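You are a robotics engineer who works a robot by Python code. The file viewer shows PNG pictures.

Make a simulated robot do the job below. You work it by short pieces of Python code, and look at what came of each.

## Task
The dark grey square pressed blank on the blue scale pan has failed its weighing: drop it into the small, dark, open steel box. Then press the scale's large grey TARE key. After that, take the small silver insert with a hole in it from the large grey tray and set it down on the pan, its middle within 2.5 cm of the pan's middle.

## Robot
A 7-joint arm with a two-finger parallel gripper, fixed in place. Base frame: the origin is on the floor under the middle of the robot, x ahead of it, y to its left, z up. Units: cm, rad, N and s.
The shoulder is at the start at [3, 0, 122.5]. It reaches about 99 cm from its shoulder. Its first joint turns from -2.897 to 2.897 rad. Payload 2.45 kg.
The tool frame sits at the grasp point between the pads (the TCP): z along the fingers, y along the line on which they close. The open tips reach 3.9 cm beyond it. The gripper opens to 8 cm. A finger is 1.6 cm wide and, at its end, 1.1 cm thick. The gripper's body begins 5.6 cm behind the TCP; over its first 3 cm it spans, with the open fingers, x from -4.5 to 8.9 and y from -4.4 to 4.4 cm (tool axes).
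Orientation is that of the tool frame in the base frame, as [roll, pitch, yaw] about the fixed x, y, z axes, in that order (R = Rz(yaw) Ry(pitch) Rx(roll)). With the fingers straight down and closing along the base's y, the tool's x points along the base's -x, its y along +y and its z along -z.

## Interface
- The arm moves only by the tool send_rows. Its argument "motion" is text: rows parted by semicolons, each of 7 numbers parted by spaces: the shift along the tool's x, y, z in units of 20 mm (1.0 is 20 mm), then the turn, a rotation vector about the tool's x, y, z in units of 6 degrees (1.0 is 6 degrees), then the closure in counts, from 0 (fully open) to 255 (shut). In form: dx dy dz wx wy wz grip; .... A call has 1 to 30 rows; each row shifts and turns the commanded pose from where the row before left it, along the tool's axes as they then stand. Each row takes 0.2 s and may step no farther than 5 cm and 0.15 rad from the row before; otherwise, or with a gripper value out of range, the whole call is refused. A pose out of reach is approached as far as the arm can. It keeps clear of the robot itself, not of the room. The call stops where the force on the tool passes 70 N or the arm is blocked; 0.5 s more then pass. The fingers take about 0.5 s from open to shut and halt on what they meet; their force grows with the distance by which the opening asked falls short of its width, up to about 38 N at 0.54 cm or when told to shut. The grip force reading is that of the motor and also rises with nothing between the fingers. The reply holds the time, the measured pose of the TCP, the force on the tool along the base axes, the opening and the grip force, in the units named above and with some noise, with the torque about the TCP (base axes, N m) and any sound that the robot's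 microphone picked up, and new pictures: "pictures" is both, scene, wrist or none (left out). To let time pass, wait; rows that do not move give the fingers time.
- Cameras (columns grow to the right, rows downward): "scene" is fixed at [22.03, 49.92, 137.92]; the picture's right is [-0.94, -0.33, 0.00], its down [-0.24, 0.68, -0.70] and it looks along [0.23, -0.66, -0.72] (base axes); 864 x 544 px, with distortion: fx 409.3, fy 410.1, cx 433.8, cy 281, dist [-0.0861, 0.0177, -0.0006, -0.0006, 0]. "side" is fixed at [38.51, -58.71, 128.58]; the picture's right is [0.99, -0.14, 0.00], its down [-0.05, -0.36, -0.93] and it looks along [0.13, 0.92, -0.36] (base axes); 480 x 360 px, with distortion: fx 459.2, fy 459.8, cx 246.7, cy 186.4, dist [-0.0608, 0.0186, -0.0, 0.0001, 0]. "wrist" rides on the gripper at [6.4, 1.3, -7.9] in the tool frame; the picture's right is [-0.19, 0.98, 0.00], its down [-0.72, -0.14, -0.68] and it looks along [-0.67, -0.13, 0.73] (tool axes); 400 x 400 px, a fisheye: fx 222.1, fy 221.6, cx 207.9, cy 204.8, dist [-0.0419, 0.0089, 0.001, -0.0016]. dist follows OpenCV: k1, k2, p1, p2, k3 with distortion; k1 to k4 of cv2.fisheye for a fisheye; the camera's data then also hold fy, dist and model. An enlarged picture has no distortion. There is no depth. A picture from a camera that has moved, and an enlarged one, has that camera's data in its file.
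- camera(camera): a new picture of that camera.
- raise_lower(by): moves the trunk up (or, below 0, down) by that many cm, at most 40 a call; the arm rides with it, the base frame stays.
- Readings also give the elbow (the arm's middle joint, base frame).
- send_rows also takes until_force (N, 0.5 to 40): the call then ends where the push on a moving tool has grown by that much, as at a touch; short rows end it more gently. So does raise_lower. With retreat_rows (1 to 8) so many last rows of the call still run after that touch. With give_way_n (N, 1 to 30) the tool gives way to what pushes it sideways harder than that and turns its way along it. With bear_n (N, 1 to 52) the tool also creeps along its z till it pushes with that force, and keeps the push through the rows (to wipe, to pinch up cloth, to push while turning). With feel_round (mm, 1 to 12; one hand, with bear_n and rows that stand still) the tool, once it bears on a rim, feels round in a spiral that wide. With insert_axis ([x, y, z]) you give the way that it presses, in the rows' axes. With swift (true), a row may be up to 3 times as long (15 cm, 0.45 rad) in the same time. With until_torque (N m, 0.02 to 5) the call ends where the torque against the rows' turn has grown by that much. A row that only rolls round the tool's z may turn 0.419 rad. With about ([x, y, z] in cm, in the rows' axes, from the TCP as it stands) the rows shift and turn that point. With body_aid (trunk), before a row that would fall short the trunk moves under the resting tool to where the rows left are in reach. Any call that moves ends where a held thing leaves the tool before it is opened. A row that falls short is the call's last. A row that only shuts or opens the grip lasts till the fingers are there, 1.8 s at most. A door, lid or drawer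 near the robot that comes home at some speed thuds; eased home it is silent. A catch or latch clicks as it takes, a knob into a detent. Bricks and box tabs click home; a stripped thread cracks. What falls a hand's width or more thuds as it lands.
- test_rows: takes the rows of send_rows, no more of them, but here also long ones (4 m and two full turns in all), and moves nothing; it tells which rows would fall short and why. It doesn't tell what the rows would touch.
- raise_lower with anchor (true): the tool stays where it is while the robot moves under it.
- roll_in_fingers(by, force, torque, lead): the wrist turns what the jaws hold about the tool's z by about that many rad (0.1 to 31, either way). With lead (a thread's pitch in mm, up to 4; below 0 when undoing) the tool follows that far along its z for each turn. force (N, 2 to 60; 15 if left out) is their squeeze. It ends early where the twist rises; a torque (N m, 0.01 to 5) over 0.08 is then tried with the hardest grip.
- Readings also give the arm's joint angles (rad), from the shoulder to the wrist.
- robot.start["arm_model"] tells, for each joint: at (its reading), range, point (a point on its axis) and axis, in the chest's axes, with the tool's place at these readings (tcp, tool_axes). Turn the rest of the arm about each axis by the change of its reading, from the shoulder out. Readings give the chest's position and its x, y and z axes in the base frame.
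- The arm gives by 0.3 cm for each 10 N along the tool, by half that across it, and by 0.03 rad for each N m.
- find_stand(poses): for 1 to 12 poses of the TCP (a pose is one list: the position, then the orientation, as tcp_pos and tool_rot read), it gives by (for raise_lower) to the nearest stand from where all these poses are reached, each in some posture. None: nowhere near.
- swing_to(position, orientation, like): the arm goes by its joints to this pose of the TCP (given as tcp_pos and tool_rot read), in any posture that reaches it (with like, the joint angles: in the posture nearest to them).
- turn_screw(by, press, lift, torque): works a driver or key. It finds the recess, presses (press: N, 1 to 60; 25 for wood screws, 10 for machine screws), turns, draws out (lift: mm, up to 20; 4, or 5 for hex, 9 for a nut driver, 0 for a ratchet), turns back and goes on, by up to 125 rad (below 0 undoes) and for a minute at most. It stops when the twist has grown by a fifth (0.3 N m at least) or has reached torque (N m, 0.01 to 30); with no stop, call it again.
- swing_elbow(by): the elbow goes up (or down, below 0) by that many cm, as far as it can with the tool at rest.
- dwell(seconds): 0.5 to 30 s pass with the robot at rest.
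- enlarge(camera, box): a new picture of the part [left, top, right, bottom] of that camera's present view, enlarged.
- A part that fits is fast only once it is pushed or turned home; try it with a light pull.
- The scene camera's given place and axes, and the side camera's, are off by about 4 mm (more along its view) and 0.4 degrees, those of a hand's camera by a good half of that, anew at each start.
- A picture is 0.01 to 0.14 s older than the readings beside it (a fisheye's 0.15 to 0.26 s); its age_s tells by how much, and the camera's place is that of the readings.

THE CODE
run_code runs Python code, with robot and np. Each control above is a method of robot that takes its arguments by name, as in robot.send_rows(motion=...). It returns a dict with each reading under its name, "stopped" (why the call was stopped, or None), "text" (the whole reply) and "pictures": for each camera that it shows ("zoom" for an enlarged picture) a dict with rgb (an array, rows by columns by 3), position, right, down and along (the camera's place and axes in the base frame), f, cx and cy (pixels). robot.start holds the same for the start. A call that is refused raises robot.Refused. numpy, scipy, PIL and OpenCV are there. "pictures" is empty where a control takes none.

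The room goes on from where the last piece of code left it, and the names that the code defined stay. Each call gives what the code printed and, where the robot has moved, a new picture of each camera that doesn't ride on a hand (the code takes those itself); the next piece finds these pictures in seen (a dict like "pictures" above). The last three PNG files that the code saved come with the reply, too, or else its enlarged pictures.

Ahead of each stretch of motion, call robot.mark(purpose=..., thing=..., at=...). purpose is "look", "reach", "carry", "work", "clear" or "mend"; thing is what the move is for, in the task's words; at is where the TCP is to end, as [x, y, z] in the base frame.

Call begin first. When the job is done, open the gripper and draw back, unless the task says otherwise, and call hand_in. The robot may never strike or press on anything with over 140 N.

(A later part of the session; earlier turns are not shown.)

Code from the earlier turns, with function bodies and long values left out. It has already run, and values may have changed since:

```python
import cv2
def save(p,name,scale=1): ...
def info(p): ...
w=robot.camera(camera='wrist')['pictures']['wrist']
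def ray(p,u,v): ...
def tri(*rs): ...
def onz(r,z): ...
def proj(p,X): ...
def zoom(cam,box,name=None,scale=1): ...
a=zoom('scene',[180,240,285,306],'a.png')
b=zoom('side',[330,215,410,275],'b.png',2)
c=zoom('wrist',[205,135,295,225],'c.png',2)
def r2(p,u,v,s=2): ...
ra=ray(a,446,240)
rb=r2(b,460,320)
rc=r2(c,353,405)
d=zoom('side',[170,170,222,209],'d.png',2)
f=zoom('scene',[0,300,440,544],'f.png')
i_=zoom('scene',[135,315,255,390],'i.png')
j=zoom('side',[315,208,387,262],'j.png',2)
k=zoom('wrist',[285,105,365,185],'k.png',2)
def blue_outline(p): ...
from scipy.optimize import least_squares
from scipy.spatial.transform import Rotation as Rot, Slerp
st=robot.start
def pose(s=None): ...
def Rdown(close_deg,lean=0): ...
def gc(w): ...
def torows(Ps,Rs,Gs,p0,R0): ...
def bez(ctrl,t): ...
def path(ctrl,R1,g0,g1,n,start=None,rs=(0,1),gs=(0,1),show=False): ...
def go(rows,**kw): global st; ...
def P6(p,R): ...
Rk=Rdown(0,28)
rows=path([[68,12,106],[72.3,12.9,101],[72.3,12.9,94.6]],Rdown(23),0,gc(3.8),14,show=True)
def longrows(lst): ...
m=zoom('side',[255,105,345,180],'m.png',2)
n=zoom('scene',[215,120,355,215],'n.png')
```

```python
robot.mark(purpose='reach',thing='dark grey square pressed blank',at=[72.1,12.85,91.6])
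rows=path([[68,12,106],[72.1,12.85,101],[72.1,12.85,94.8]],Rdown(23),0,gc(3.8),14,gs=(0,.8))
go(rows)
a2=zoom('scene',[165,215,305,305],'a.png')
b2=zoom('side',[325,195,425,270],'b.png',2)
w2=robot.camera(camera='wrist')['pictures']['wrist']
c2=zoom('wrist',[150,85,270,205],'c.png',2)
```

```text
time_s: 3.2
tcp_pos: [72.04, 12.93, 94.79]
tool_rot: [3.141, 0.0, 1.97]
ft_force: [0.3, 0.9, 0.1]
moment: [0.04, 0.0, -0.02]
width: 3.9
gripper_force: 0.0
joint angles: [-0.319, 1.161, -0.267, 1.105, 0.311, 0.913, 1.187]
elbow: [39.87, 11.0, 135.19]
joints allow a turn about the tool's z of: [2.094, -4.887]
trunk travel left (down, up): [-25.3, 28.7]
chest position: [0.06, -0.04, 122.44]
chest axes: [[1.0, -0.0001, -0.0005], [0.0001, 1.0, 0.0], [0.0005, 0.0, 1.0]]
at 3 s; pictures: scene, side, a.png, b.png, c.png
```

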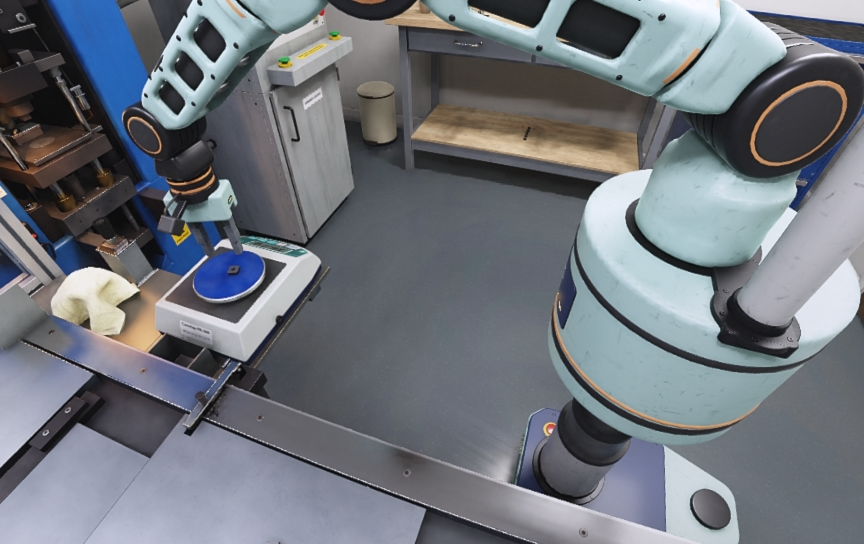

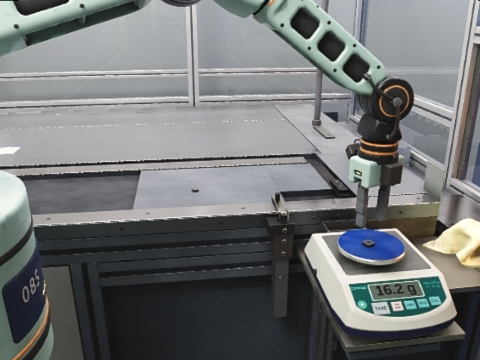

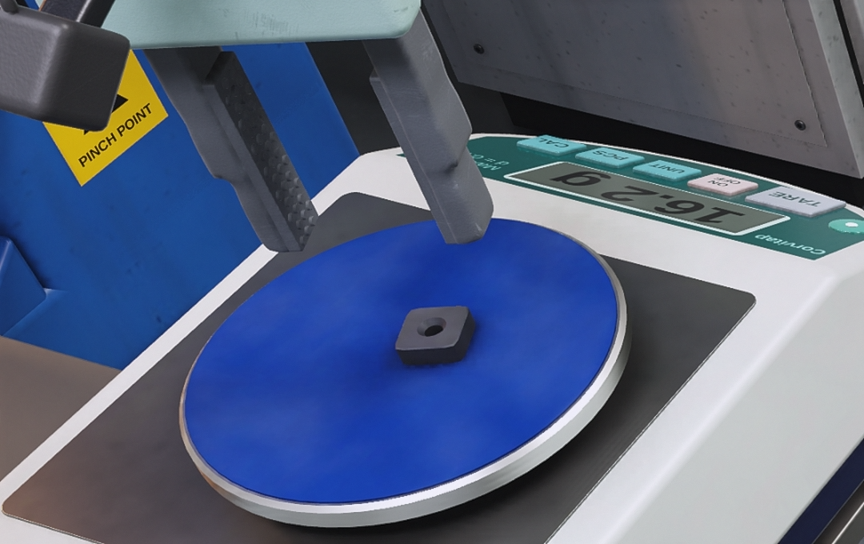

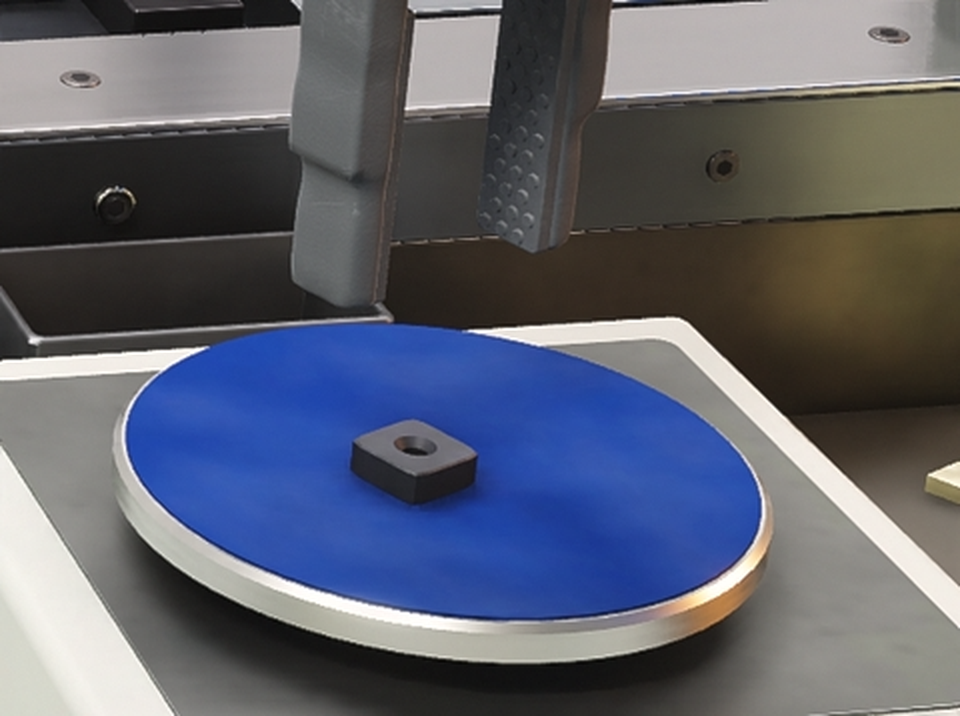

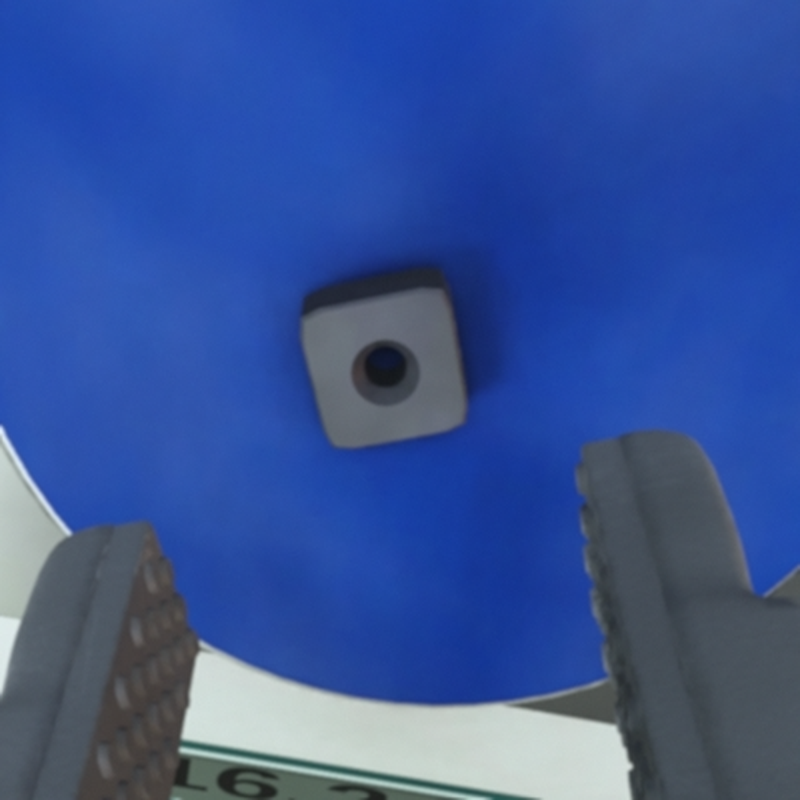

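```python
p0,R0=pose()
tl=lambda X:R0.inv().apply(np.array(X)-p0).round(2)
X,er=tri(ray(a2,300,251),r2(b2,477,229));print('tip +y +x (fixed)',X,er,tl(X))
X,er=tri(ray(a2,318,217),r2(b2,531,253));print('tip +y -x (fixed)',X,er,tl(X))
X,er=tri(ray(a2,431,326),r2(b2,414,445));print('blank (fixed)',X,er,tl(X))
rc2=r2(c2,385,372)
X,er=tri(rc,rc2);print('blank (wrist)',X,er,tl(X))
print(tri(rc,rc2,ra,rb))
for z_ in (90.9,90.7,90.5):
    print(z_,[tl(onz(r2(c2,*q),z_)) for q in [(582,445),(150,522),(198,640)]])
for z_ in (88.0,88.2,88.4):
    print(z_,tl(onz(rc2,z_)),[tl(onz(r2(c2,*q),z_)) for q in [(296,314),(449,283),(470,425),(330,453)]])
# thickness from side view
o,dv=r2(b,460,360); top=onz((o,dv),88.2); o,dv=r2(b,458,395); t=np.linalg.norm(top[:2]-o[:2])/np.linalg.norm(dv[:2]); print('bottom z',(o+t*dv))
for p,s in((b2,2),(a2,1),(c2,2)):
    print([ (proj(p,p0+R0.apply([dx,dy,3.9]))*s).round() for dy in(1.95,-1.95) for dx in(.8,-.8)])
```

```text
tip +y +x (fixed) [73.66 14.87 92.09] [0.46, 0.46] [1.16 2.25 2.7 ]
tip +y -x (fixed) [74.18 13.53 92.14] [0.43, 0.43] [-0.28  2.2   2.65]
blank (fixed) [72.11 13.28 88.2 ] [0.44, 0.44] [0.3  0.2  6.59]
blank (wrist) [72.1  12.9  88.44] [0.07, 0.07] [-0.05  0.04  6.35]
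(array([72.12, 13.01, 88.27]), [0.21, 0.13, 0.44, 0.49])
90.9 [array([-0.05,  2.07,  3.89]), array([-0.06, -2.57,  3.89]), array([-1.65, -2.51,  3.89])]
90.7 [array([-0.15,  2.08,  4.09]), array([-0.17, -2.64,  4.09]), array([-1.78, -2.57,  4.09])]
90.5 [array([-0.27,  2.1 ,  4.29]), array([-0.28, -2.69,  4.29]), array([-1.92, -2.63,  4.29])]
88.0 [-0.18 -0.01  6.79] [array([ 0.72, -0.92,  6.79]), array([0.74, 0.93, 6.79]), array([-1.07,  0.9 ,  6.79]), array([-1.1 , -0.91,  6.79])]
88.2 [-0.09  0.    6.59] [array([ 0.79, -0.88,  6.59]), array([0.81, 0.93, 6.59]), array([-0.97,  0.9 ,  6.59]), array([-1.01, -0.88,  6.59])]
88.4 [0.   0.02 6.39] [array([ 0.88, -0.86,  6.39]), array([0.89, 0.92, 6.39]), array([-0.86,  0.91,  6.39]), array([-0.9 , -0.86,  6.39])]
bottom z [71.07563057 11.42810523 87.59233113]
[array([489., 276.]), array([550., 307.]), array([344., 322.]), array([404., 354.])]
[array([345., 283.]), array([362., 246.]), array([482., 278.]), array([496., 241.])]
[array([562., 368.]), array([576., 510.]), array([181., 438.]), array([224., 569.])]
at 3 s; pictures: none, as the robot has not moved
```

```python
m2=zoom('side',[320,145,440,235],'m.png',2)
n2=zoom('scene',[135,160,295,265],'n.png')
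save(w2,'w.png',2)
ps,Rs_=pose(robot.start)
for q in [(547,264),(283,311),(297,343)]:
    print([Rs_.inv().apply(onz(r2(w,*q),ps[2]-z_)-ps).round(2) for z_ in (2.7,3.3,3.9)])
X,er=tri(r2(m,333,469),ray(n,443,487));print(X,er,Rs_.inv().apply(X-ps))
print(w2['position'],p0+R0.apply([6.4,1.3,-7.9]))
```

```text
[array([1.17, 3.82, 2.7 ]), array([0.87, 3.97, 3.3 ]), array([0.58, 4.11, 3.9 ])]
[array([ 1.13, -3.57,  2.7 ]), array([ 0.83, -3.84,  3.3 ]), array([ 0.53, -4.12,  3.9 ])]
[array([-0.02, -3.55,  2.7 ]), array([-0.39, -3.82,  3.3 ]), array([-0.75, -4.09,  3.9 ])]
[ 55.59  13.77 105.85] [0.36, 0.36] [0.76876569 4.60188941 3.95804411]
[ 70.72  19.32 102.89] [ 70.74588559  19.33024344 102.69076906]
at 3 s; pictures: m.png, n.png, w.png
```

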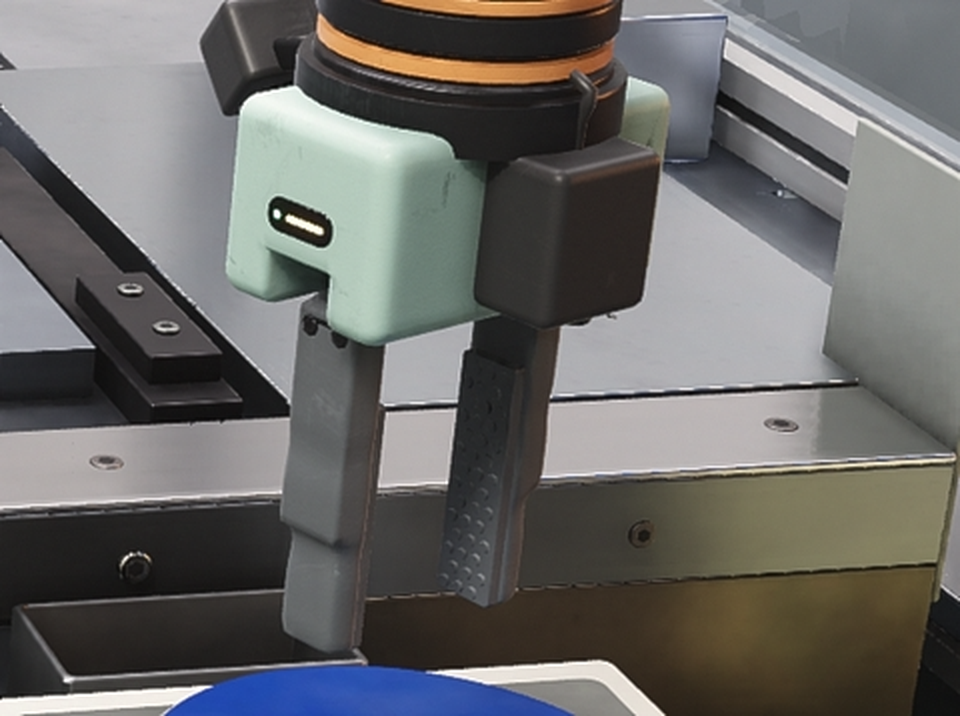

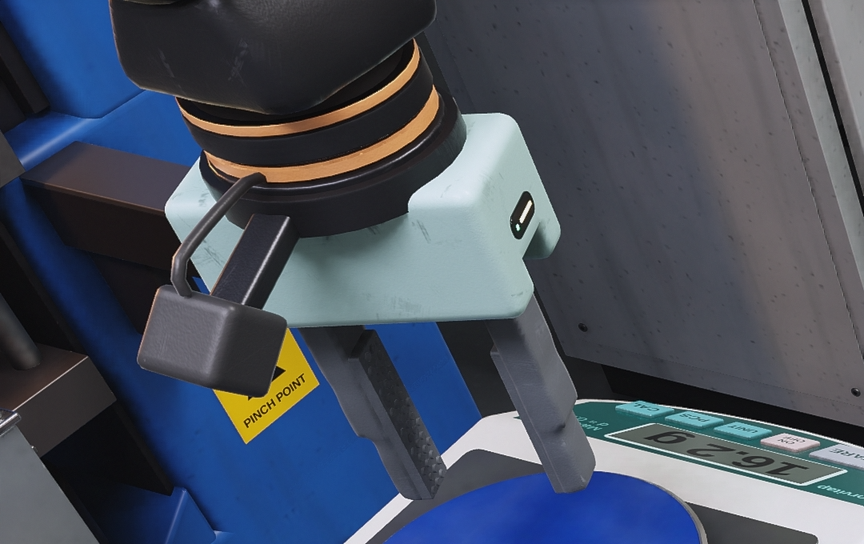

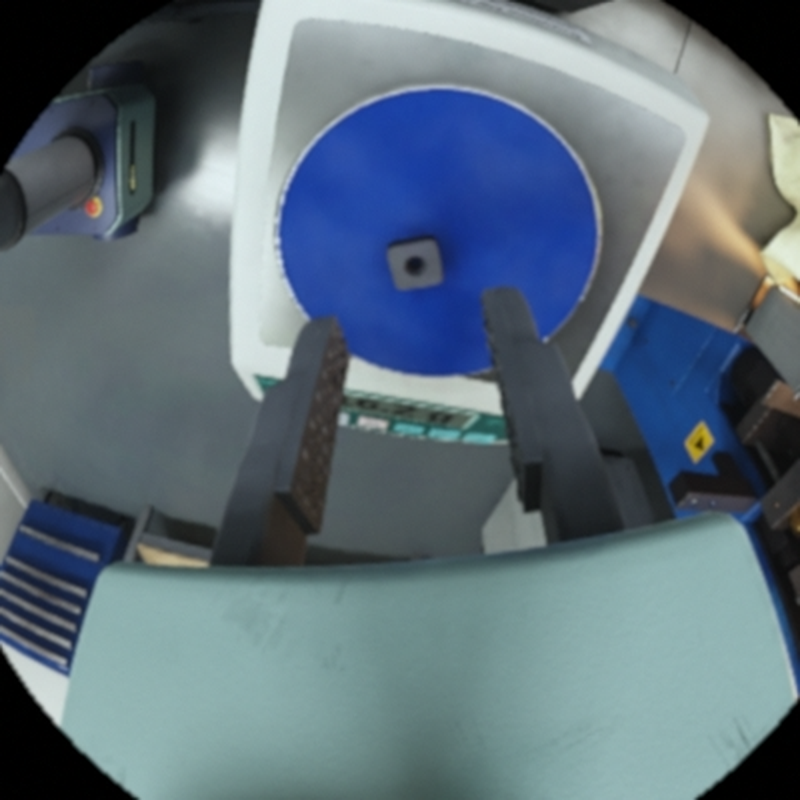

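```python
for _ in range(4):
    s=robot.camera(camera='wrist'); print(s.get('tcp_pos'),s['pictures']['wrist']['position'],s['text'][:100].replace('\n',' | '))
print(c2['position'])
am=robot.start['arm_model']
def fk(s):
    q=np.array(s['joint angles']);P=np.array(am['tcp'],float)
    for i in range(6,-1,-1):
        pt=np.array(am['point'][i]);ax=np.array(am['axis'][i]);P=pt+Rot.from_rotvec(ax/np.linalg.norm(ax)*(q[i]-am['at'][i])).apply(P-pt)
    return np.array(s['chest position'])+P@np.array(s['chest axes'])
print(fk(robot.start),robot.start['tcp_pos'],fk(st),st['tcp_pos'])
```

```text
None [ 70.72  19.32 102.89] taken
None [ 70.72  19.32 102.89] taken
None [ 70.72  19.32 102.89] taken
None [ 70.72  19.32 102.89] taken
[ 70.72  19.32 102.89]
[ 56.29199251   9.12939248 109.84548677] [56.36, 9.17, 109.81] [72.01114553 12.84111591 94.82696905] [72.04, 12.93, 94.79]
at 3 s; pictures: none, as the robot has not moved
```

```python
robot.mark(purpose='reach',thing='dark grey square pressed blank',at=[72.1,12.88,90.2])
cmd=(np.array([72.1,12.85,94.8]),Rdown(23))
def mv(ctrl,R1,g0,g1,n,**kw):
    global cmd
    r=path(ctrl,R1,g0,g1,n,start=cmd,**kw); cmd=(np.array(ctrl[-1],float),R1); return r
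go(mv([[72.1,12.87,90.6]],Rdown(23),gc(3.8),gc(2.4),7,gs=(0,.5)),until_force=3)
a3=zoom('scene',[190,240,270,290],'a.png')
b3=zoom('side',[342,220,398,262],'b.png',2)
c3=zoom('wrist',[150,100,270,220],'c.png',2)
```

```text
time_s: 5.6
tcp_pos: [72.07, 12.93, 90.6]
tool_rot: [-3.14, -0.002, 1.97]
ft_force: [-0.6, -0.2, -0.7]
moment: [0.0, 0.04, -0.03]
width: 2.26
gripper_force: 0.0
joint angles: [-0.312, 1.237, -0.257, 1.068, 0.319, 0.874, 1.189]
elbow: [41.02, 11.14, 132.22]
joints allow a turn about the tool's z of: [2.094, -4.712]
trunk travel left (down, up): [-25.3, 28.7]
chest position: [0.05, -0.03, 122.44]
chest axes: [[1.0, -0.0001, -0.0004], [0.0001, 1.0, -0.0001], [0.0004, 0.0001, 1.0]]
at 6 s; pictures: scene, side, a.png, b.png, c.png
```

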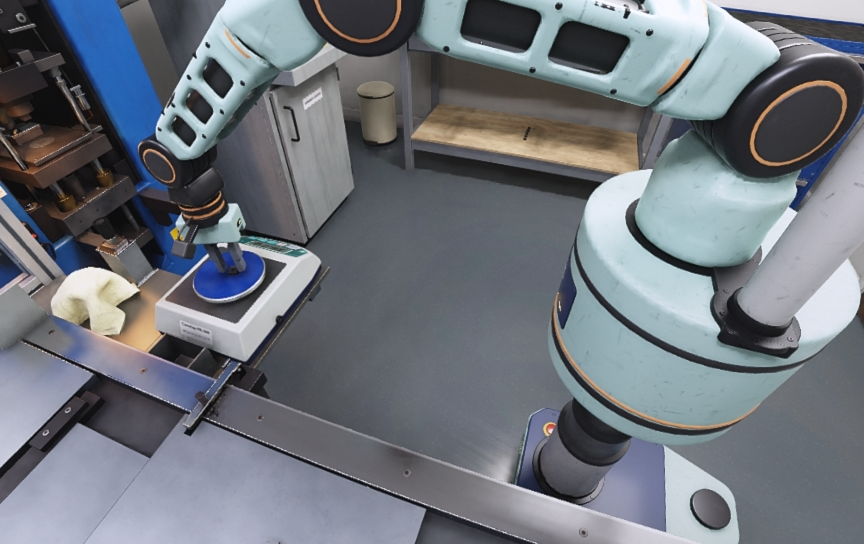

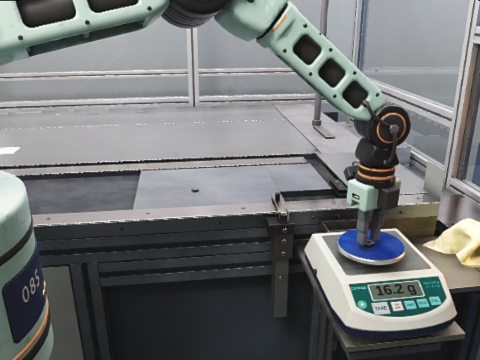

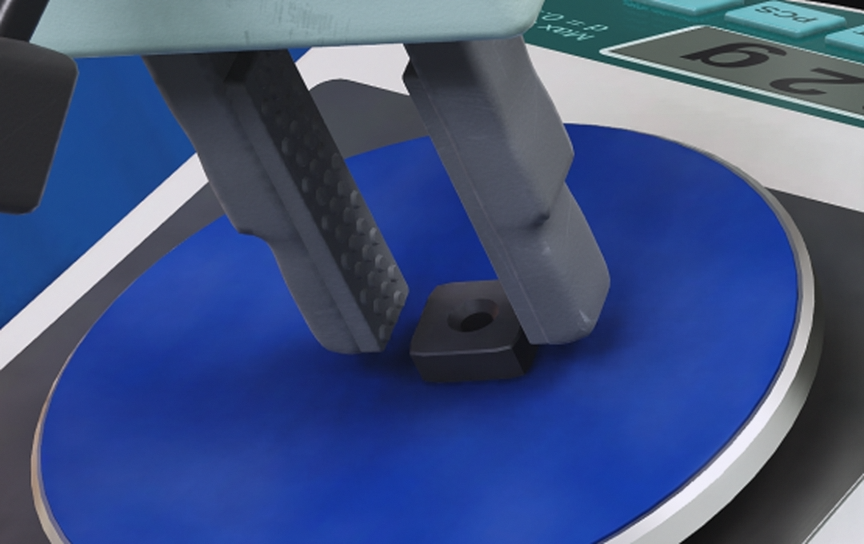

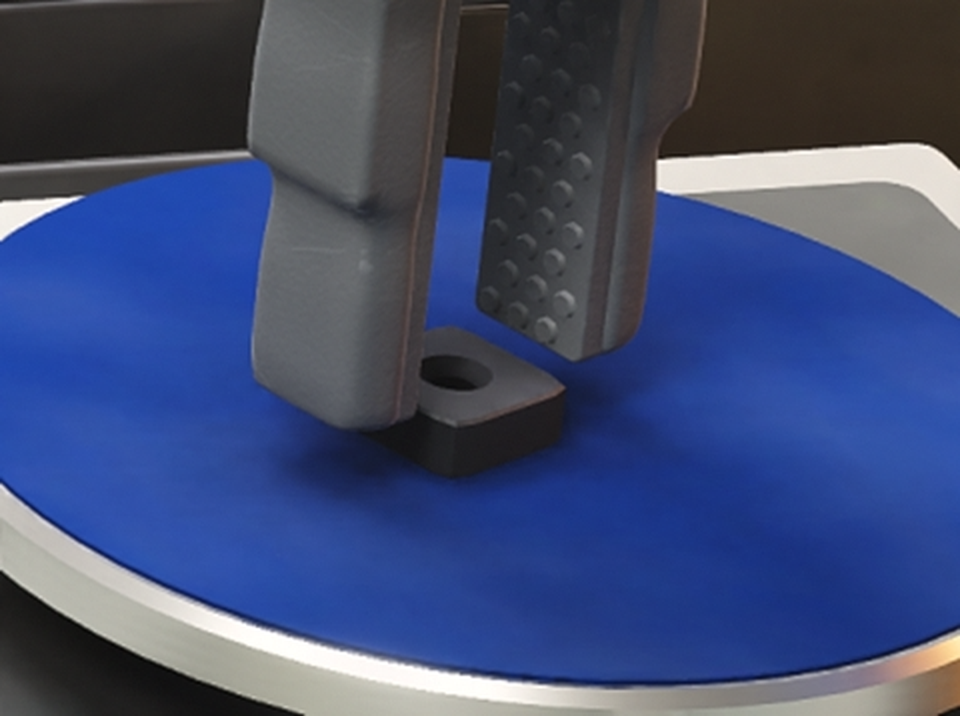

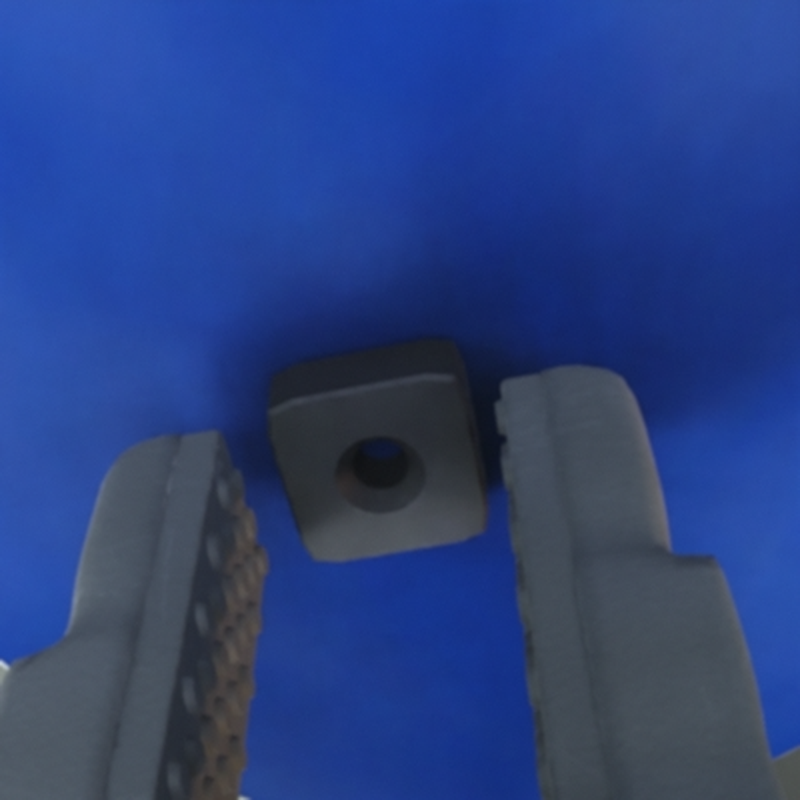

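```python
p0,R0=pose()
for nm,u,v in [('tip+x',(380,351),(476,309)),('tip-x',(410,290),(578,362)),('blank',(472,316),(453,371))]:
    X,er=tri(ray(a3,*u),r2(b3,*v));print(nm,X,er,tl(X))
rc3=r2(c3,381,475)
print(tri(rc,rc2,rc3),tri(rc2,rc3),c3['position'])
for z_ in (88.2,88.4,88.6):
    print(z_,[tl(onz(r2(c3,*q),z_)) for q in [(502,379),(219,431),(268,562),(381,475)]])
```

```text
tip+x [72.93 14.59 88.23] [0.44, 0.44] [1.19 1.44 2.37]
tip-x [73.5  13.17 88.24] [0.4, 0.4] [-0.34  1.41  2.36]
blank [72.13 13.3  88.16] [0.42, 0.42] [0.31 0.2  2.44]
(array([72.14, 12.9 , 88.39]), [0.07, 0.08, 0.04]) (array([72.1 , 13.  , 88.52]), [0.05, 0.05]) [70.91 19.36 98.49]
88.2 [array([0.59, 1.29, 2.4 ]), array([ 0.56, -1.28,  2.4 ]), array([-0.94, -1.2 ,  2.4 ]), array([-0.17,  0.06,  2.4 ])]
88.4 [array([0.7 , 1.29, 2.2 ]), array([ 0.67, -1.22,  2.2 ]), array([-0.8 , -1.16,  2.2 ]), array([-0.04,  0.1 ,  2.2 ])]
88.6 [array([0.82, 1.29, 2.  ]), array([ 0.79, -1.17,  2.  ]), array([-0.65, -1.11,  2.  ]), array([0.09, 0.12, 2.  ])]
at 6 s; pictures: none, as the robot has not moved
```

```python
robot.mark(purpose='reach',thing='dark grey square pressed blank',at=[72.13,12.87,90.02])
Z=lambda g_,n=1:[f'0 0 0 0 0 0 {int(g_)}']*n
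go(mv([[72.13,12.87,90.02]],Rdown(23),gc(2.4),gc(2.4),2)+Z(gc(1.45),2))
b3=zoom('side',[335,220,445,302],'b.png',2)
c3=zoom('wrist',[150,100,270,220],'c.png',2)
```

```text
time_s: 7.6
tcp_pos: [72.2, 12.99, 90.04]
tool_rot: [-3.138, -0.003, 1.969]
ft_force: [-0.5, 0.0, -0.8]
mean force: [-0.21, -0.03, 0.15]
moment: [-0.02, 0.01, 0.0]
width: 1.8
gripper_force: 18.5
joint angles: [-0.311, 1.251, -0.257, 1.051, 0.319, 0.878, 1.19]
elbow: [41.14, 11.21, 131.65]
joints allow a turn about the tool's z of: [2.094, -4.712]
trunk travel left (down, up): [-25.3, 28.7]
chest position: [0.05, -0.03, 122.44]
chest axes: [[1.0, -0.0001, -0.0004], [0.0001, 1.0, -0.0001], [0.0004, 0.0001, 1.0]]
at 8 s; pictures: scene, side, b.png, c.png
```

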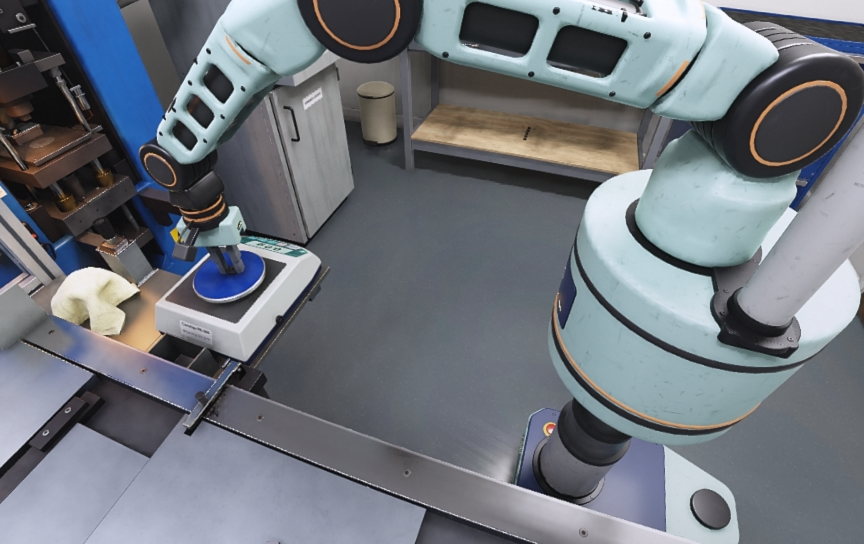

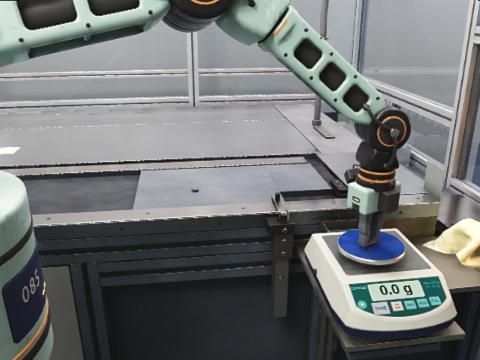

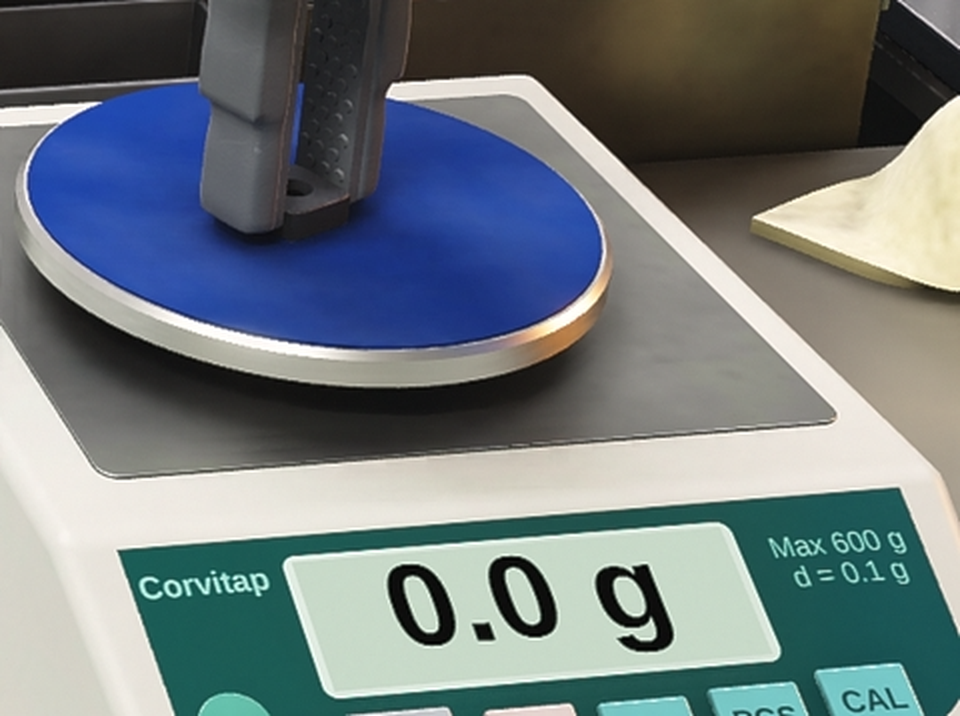

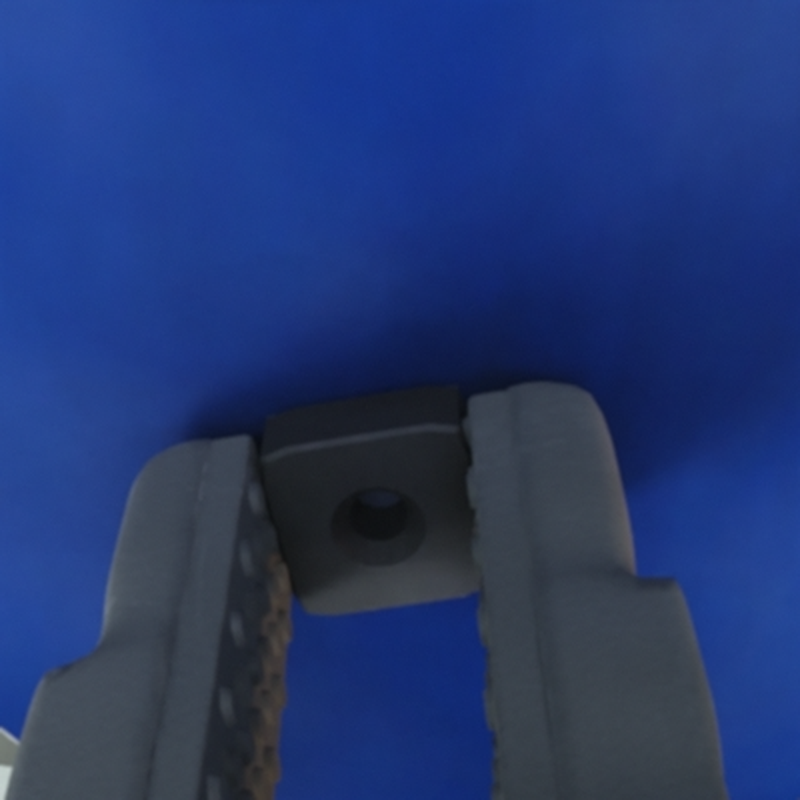

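```python
Rb=Rot.from_euler('y',-12,degrees=True)*Rdown(0)
pb=np.array([73.2,28.75,83.2])-Rb.apply([0,0,2.3])
ctrl=[[72.13,12.87,97],[72,28.75,100],[71.8,28.75,93],pb]
print(np.array([bez([cmd[0]]+ctrl,t) for t in np.linspace(0,1,11)]).round(1))
rows=path(ctrl,Rb,gc(1.45),gc(1.45),15,start=cmd,rs=(.15,.8))
t=robot.test_rows(motion='; '.join(rows))['text'];print(t)
if 'every row' in t:
    robot.mark(purpose='carry',thing='dark grey square pressed blank',at=[float(v) for v in pb])
    go(mv(ctrl,Rb,gc(1.45),gc(1.45),15,rs=(.15,.8)))
    zoom('scene',[115,280,275,400],'a.png')
    zoom('side',[305,190,405,265],'b.png',2)
    c4=zoom('wrist',[100,60,320,280],'c.png',2)
```

```text
[[72.1 12.9 90. ]
 [72.1 13.7 92.6]
 [72.1 15.7 94.5]
 [72.1 18.4 95.7]
 [72.  21.2 96.2]
 [72.  23.8 96. ]
 [72.  25.9 95. ]
 [72.1 27.4 93.3]
 [72.2 28.3 91.1]
 [72.4 28.7 88.4]
 [72.7 28.8 85.4]]
every row is in reach
time_s: 11.2
tcp_pos: [72.62, 28.8, 85.46]
tool_rot: [2.935, 0.0, 1.575]
ft_force: [-0.2, -0.1, -0.4]
moment: [-0.01, -0.01, 0.0]
width: 1.8
gripper_force: 18.0
joint angles: [-0.578, 1.395, -0.379, 0.918, 0.424, 0.698, 1.799]
elbow: [38.06, 20.63, 125.92]
joints allow a turn about the tool's z of: [1.396, -5.411]
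trunk travel left (down, up): [-25.3, 28.7]
chest position: [0.04, -0.02, 122.44]
chest axes: [[1.0, -0.0001, -0.0003], [0.0001, 1.0, -0.0001], [0.0003, 0.0001, 1.0]]
at 11 s; pictures: scene, side, a.png, b.png, c.png
```

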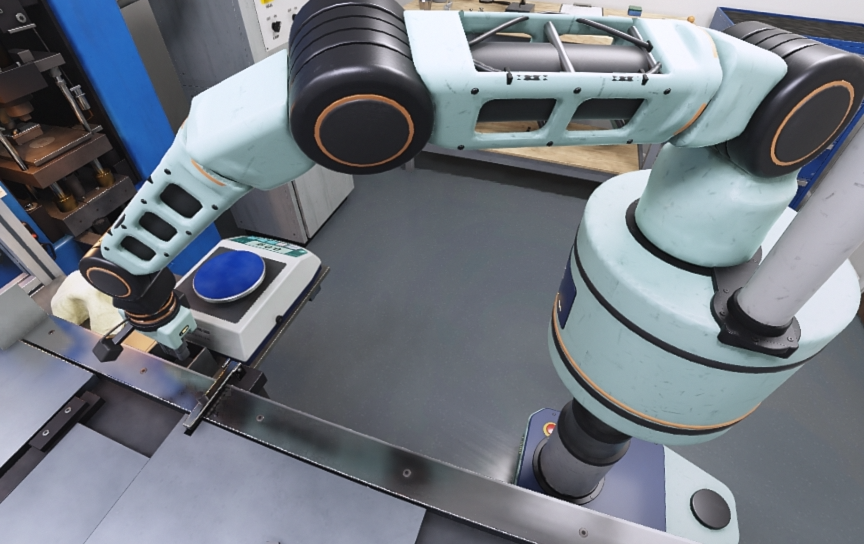

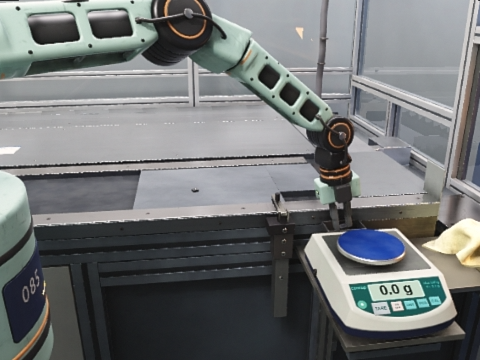

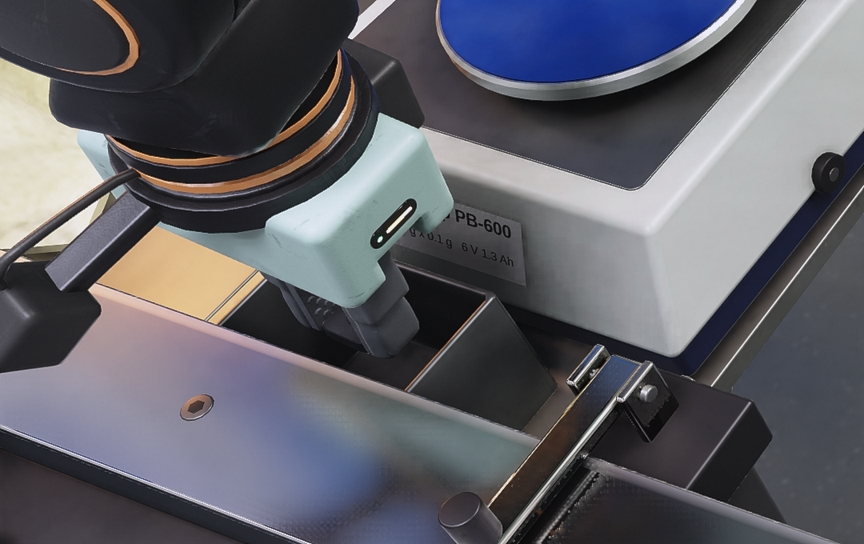

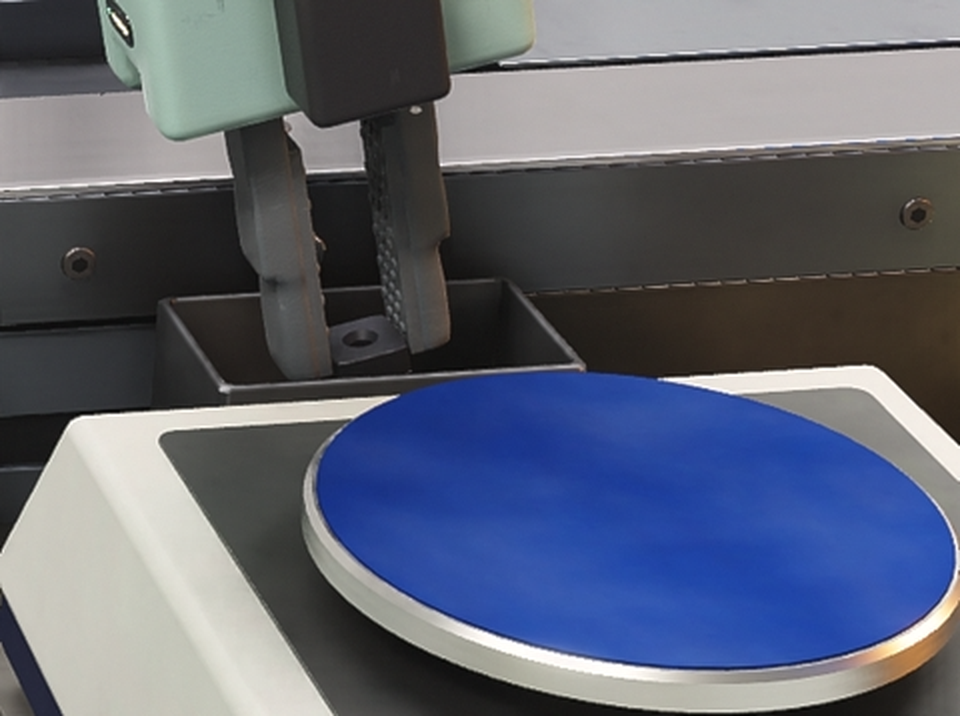

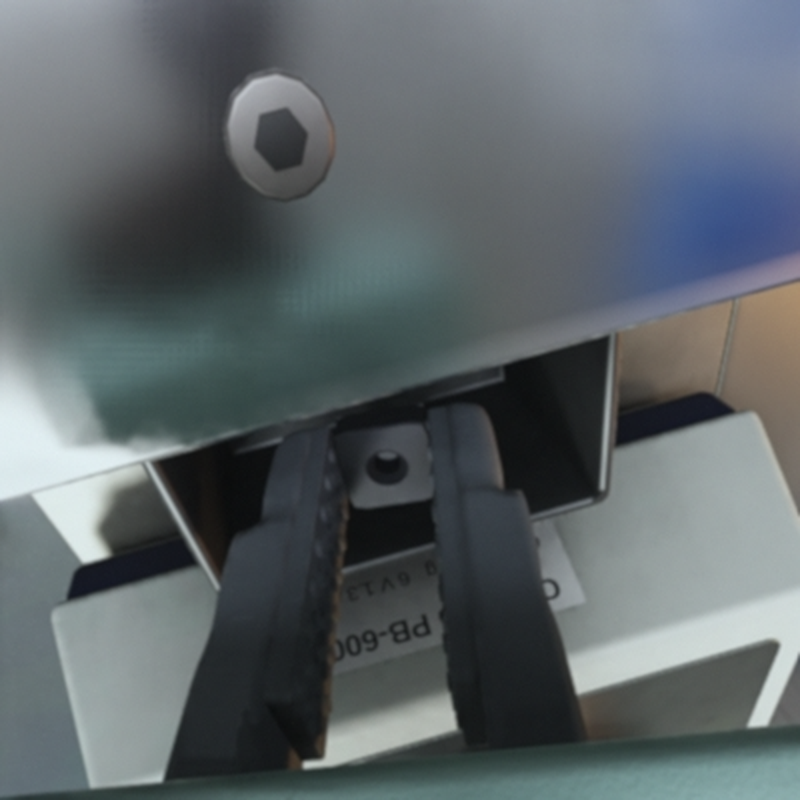

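```python
robot.mark(purpose='clear',thing='dark grey square pressed blank',at=[float(v) for v in pb])
go(Z(gc(2.9),2))
zoom('scene',[145,325,235,382],'a.png')
zoom('side',[305,190,405,265],'b.png',2)
c4=zoom('wrist',[130,100,290,260],'c.png',2)
```

```text
time_s: 12.1
tcp_pos: [72.61, 28.93, 85.47]
tool_rot: [2.935, -0.001, 1.567]
ft_force: [-0.2, 0.2, -0.1]
mean force: [-0.1, -0.17, -0.15]
moment: [0.03, 0.02, 0.01]
width: 2.91
gripper_force: 0.1
joint angles: [-0.578, 1.398, -0.382, 0.911, 0.426, 0.703, 1.81]
elbow: [37.96, 21.13, 125.91]
joints allow a turn about the tool's z of: [1.396, -5.411]
trunk travel left (down, up): [-25.3, 28.7]
chest position: [0.04, -0.02, 122.44]
chest axes: [[1.0, -0.0001, -0.0004], [0.0001, 1.0, -0.0001], [0.0004, 0.0001, 1.0]]
at 12 s; pictures: scene, side, a.png, b.png, c.png
```

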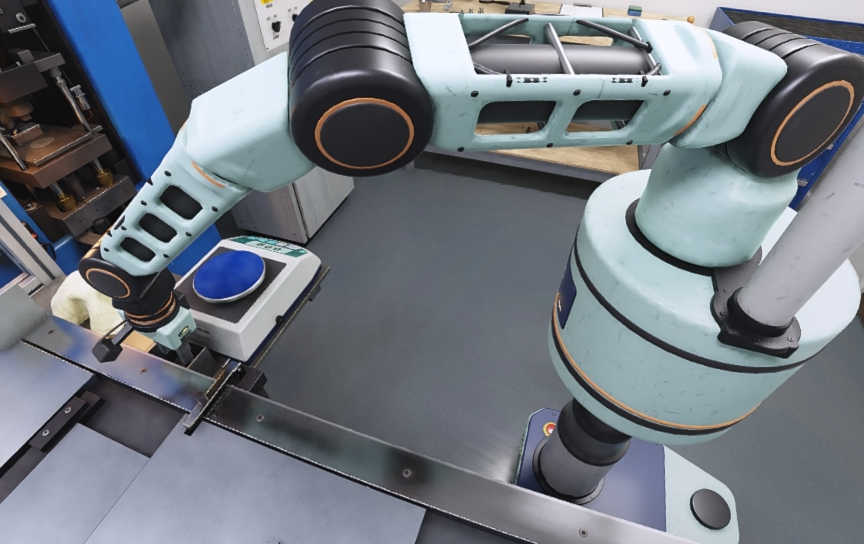

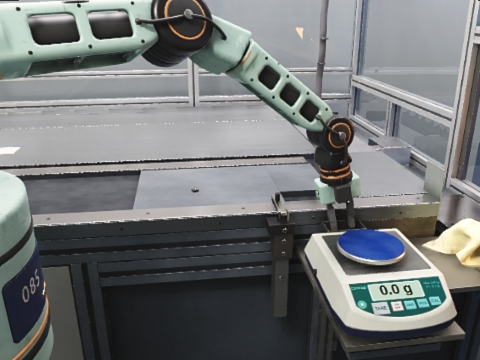

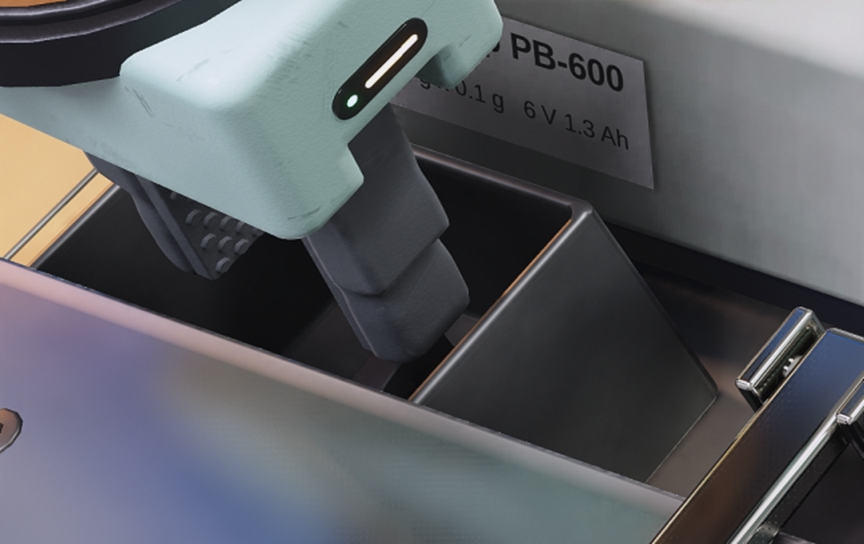

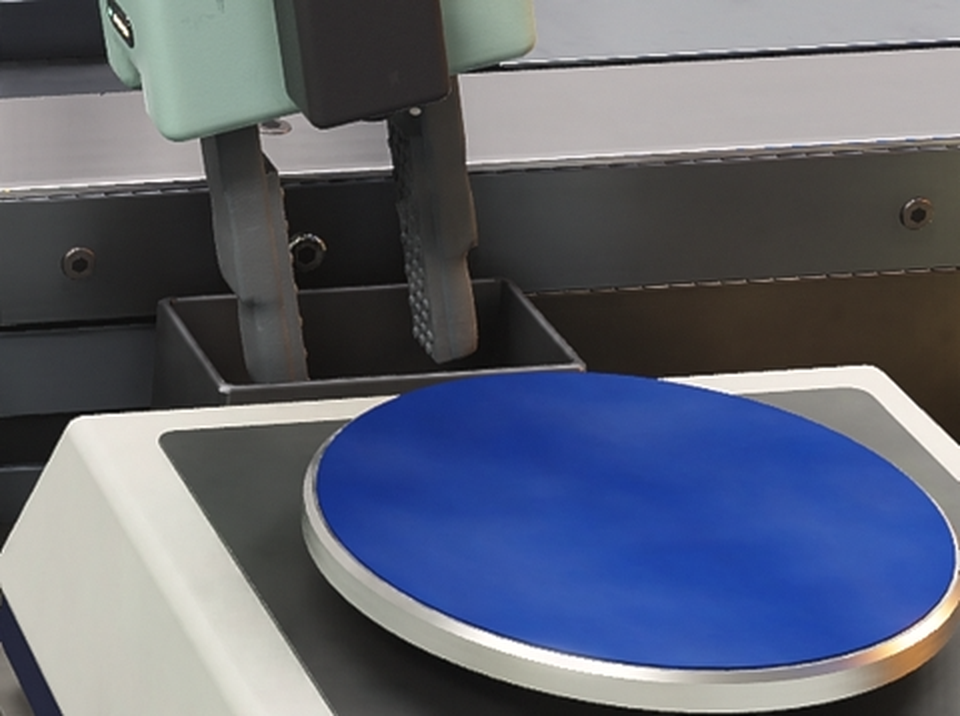

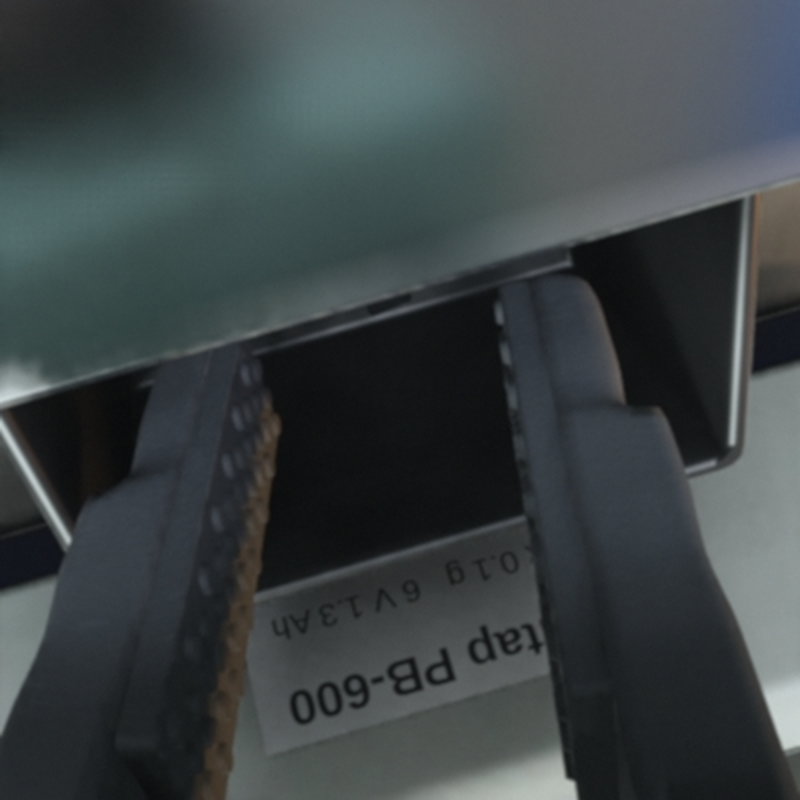

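```python
Rk=Rdown(0,28)
key=np.array([69.3,-0.3,83.27]); nk=-Rk.apply([0,0,1]); print(nk)
ph=key+nk*(2.05+1.4)
ctrl=[[71.3,28.75,97],[71.5,29.5,100],[70.3,10,96],ph+nk*11,ph]
print(np.array([bez([cmd[0]]+ctrl,t) for t in np.linspace(0,1,21)]).round(1))
rows=path(ctrl,Rk,gc(2.9),255,19,start=cmd,rs=(.2,.9),gs=(.2,.6))
t=robot.test_rows(motion='; '.join(rows))['text'];print(t)
```

```text
[-0.         -0.46947156  0.88294759]
[[72.7 28.8 85.4]
 [72.4 28.7 88.1]
 [72.1 28.6 90.4]
 [71.9 28.3 92.3]
 [71.7 27.7 93.8]
 [71.6 26.7 94.9]
 [71.4 25.4 95.8]
 [71.2 23.7 96.4]
 [71.1 21.6 96.7]
 [70.9 19.2 96.8]
 [70.7 16.6 96.8]
 [70.5 13.7 96.5]
 [70.3 10.8 96.1]
 [70.2  7.8 95.6]
 [70.   5.  94.9]
 [69.8  2.4 94.1]
 [69.6  0.2 93. ]
 [69.5 -1.5 91.8]
 [69.4 -2.5 90.3]
 [69.3 -2.7 88.5]
 [69.3 -1.9 86.3]]
every row is in reach
at 12 s; pictures: scene, side
```

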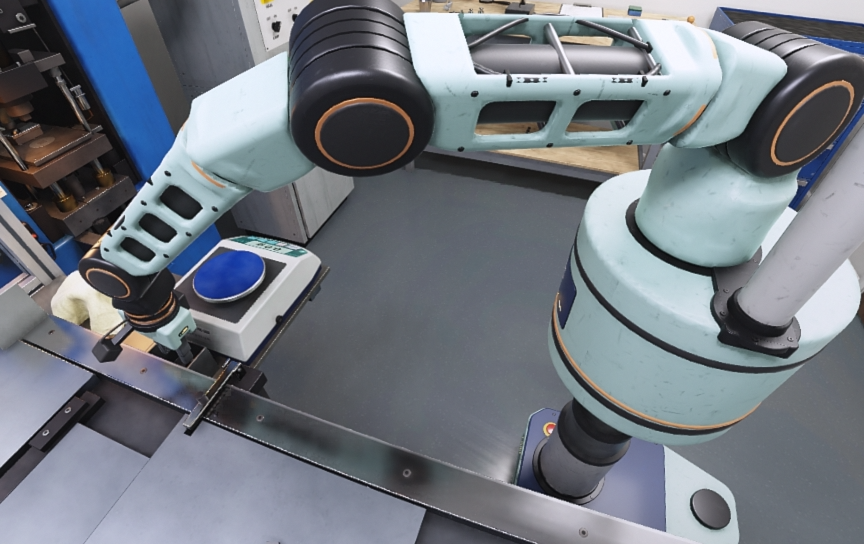

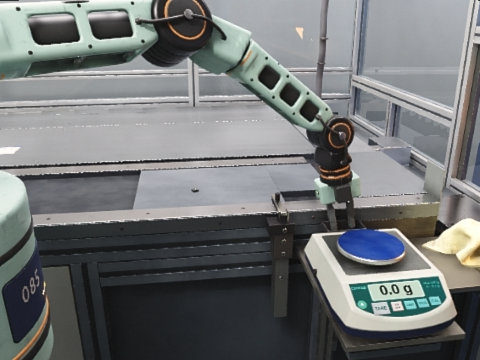

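```python
robot.mark(purpose='reach',thing='large grey TARE key',at=[float(v) for v in ph])
go(mv(ctrl,Rk,gc(2.9),255,19,rs=(.2,.9),gs=(.25,.26)))
a5=zoom('scene',[245,205,345,268],'a.png')
b5=zoom('side',[345,270,425,330],'b.png',2)
c5=zoom('wrist',[140,90,280,230],'c.png',2)
bx=zoom('scene',[145,325,235,382])
```

```text
time_s: 16.9
tcp_pos: [69.33, -1.77, 86.52]
tool_rot: [-3.14, -0.488, 1.568]
ft_force: [0.2, -0.2, -0.1]
moment: [-0.03, 0.01, -0.01]
width: 0.0
gripper_force: 35.2
joint angles: [0.182, 1.279, 0.024, 1.157, 0.604, 0.894, 0.969]
elbow: [42.43, -7.29, 130.35]
joints allow a turn about the tool's z of: [2.269, -4.712]
trunk travel left (down, up): [-25.3, 28.7]
chest position: [0.07, -0.04, 122.44]
chest axes: [[1.0, 0.0001, -0.0004], [-0.0001, 1.0, 0.0], [0.0004, 0.0, 1.0]]
at 17 s; pictures: scene, side, a.png, b.png, c.png
```

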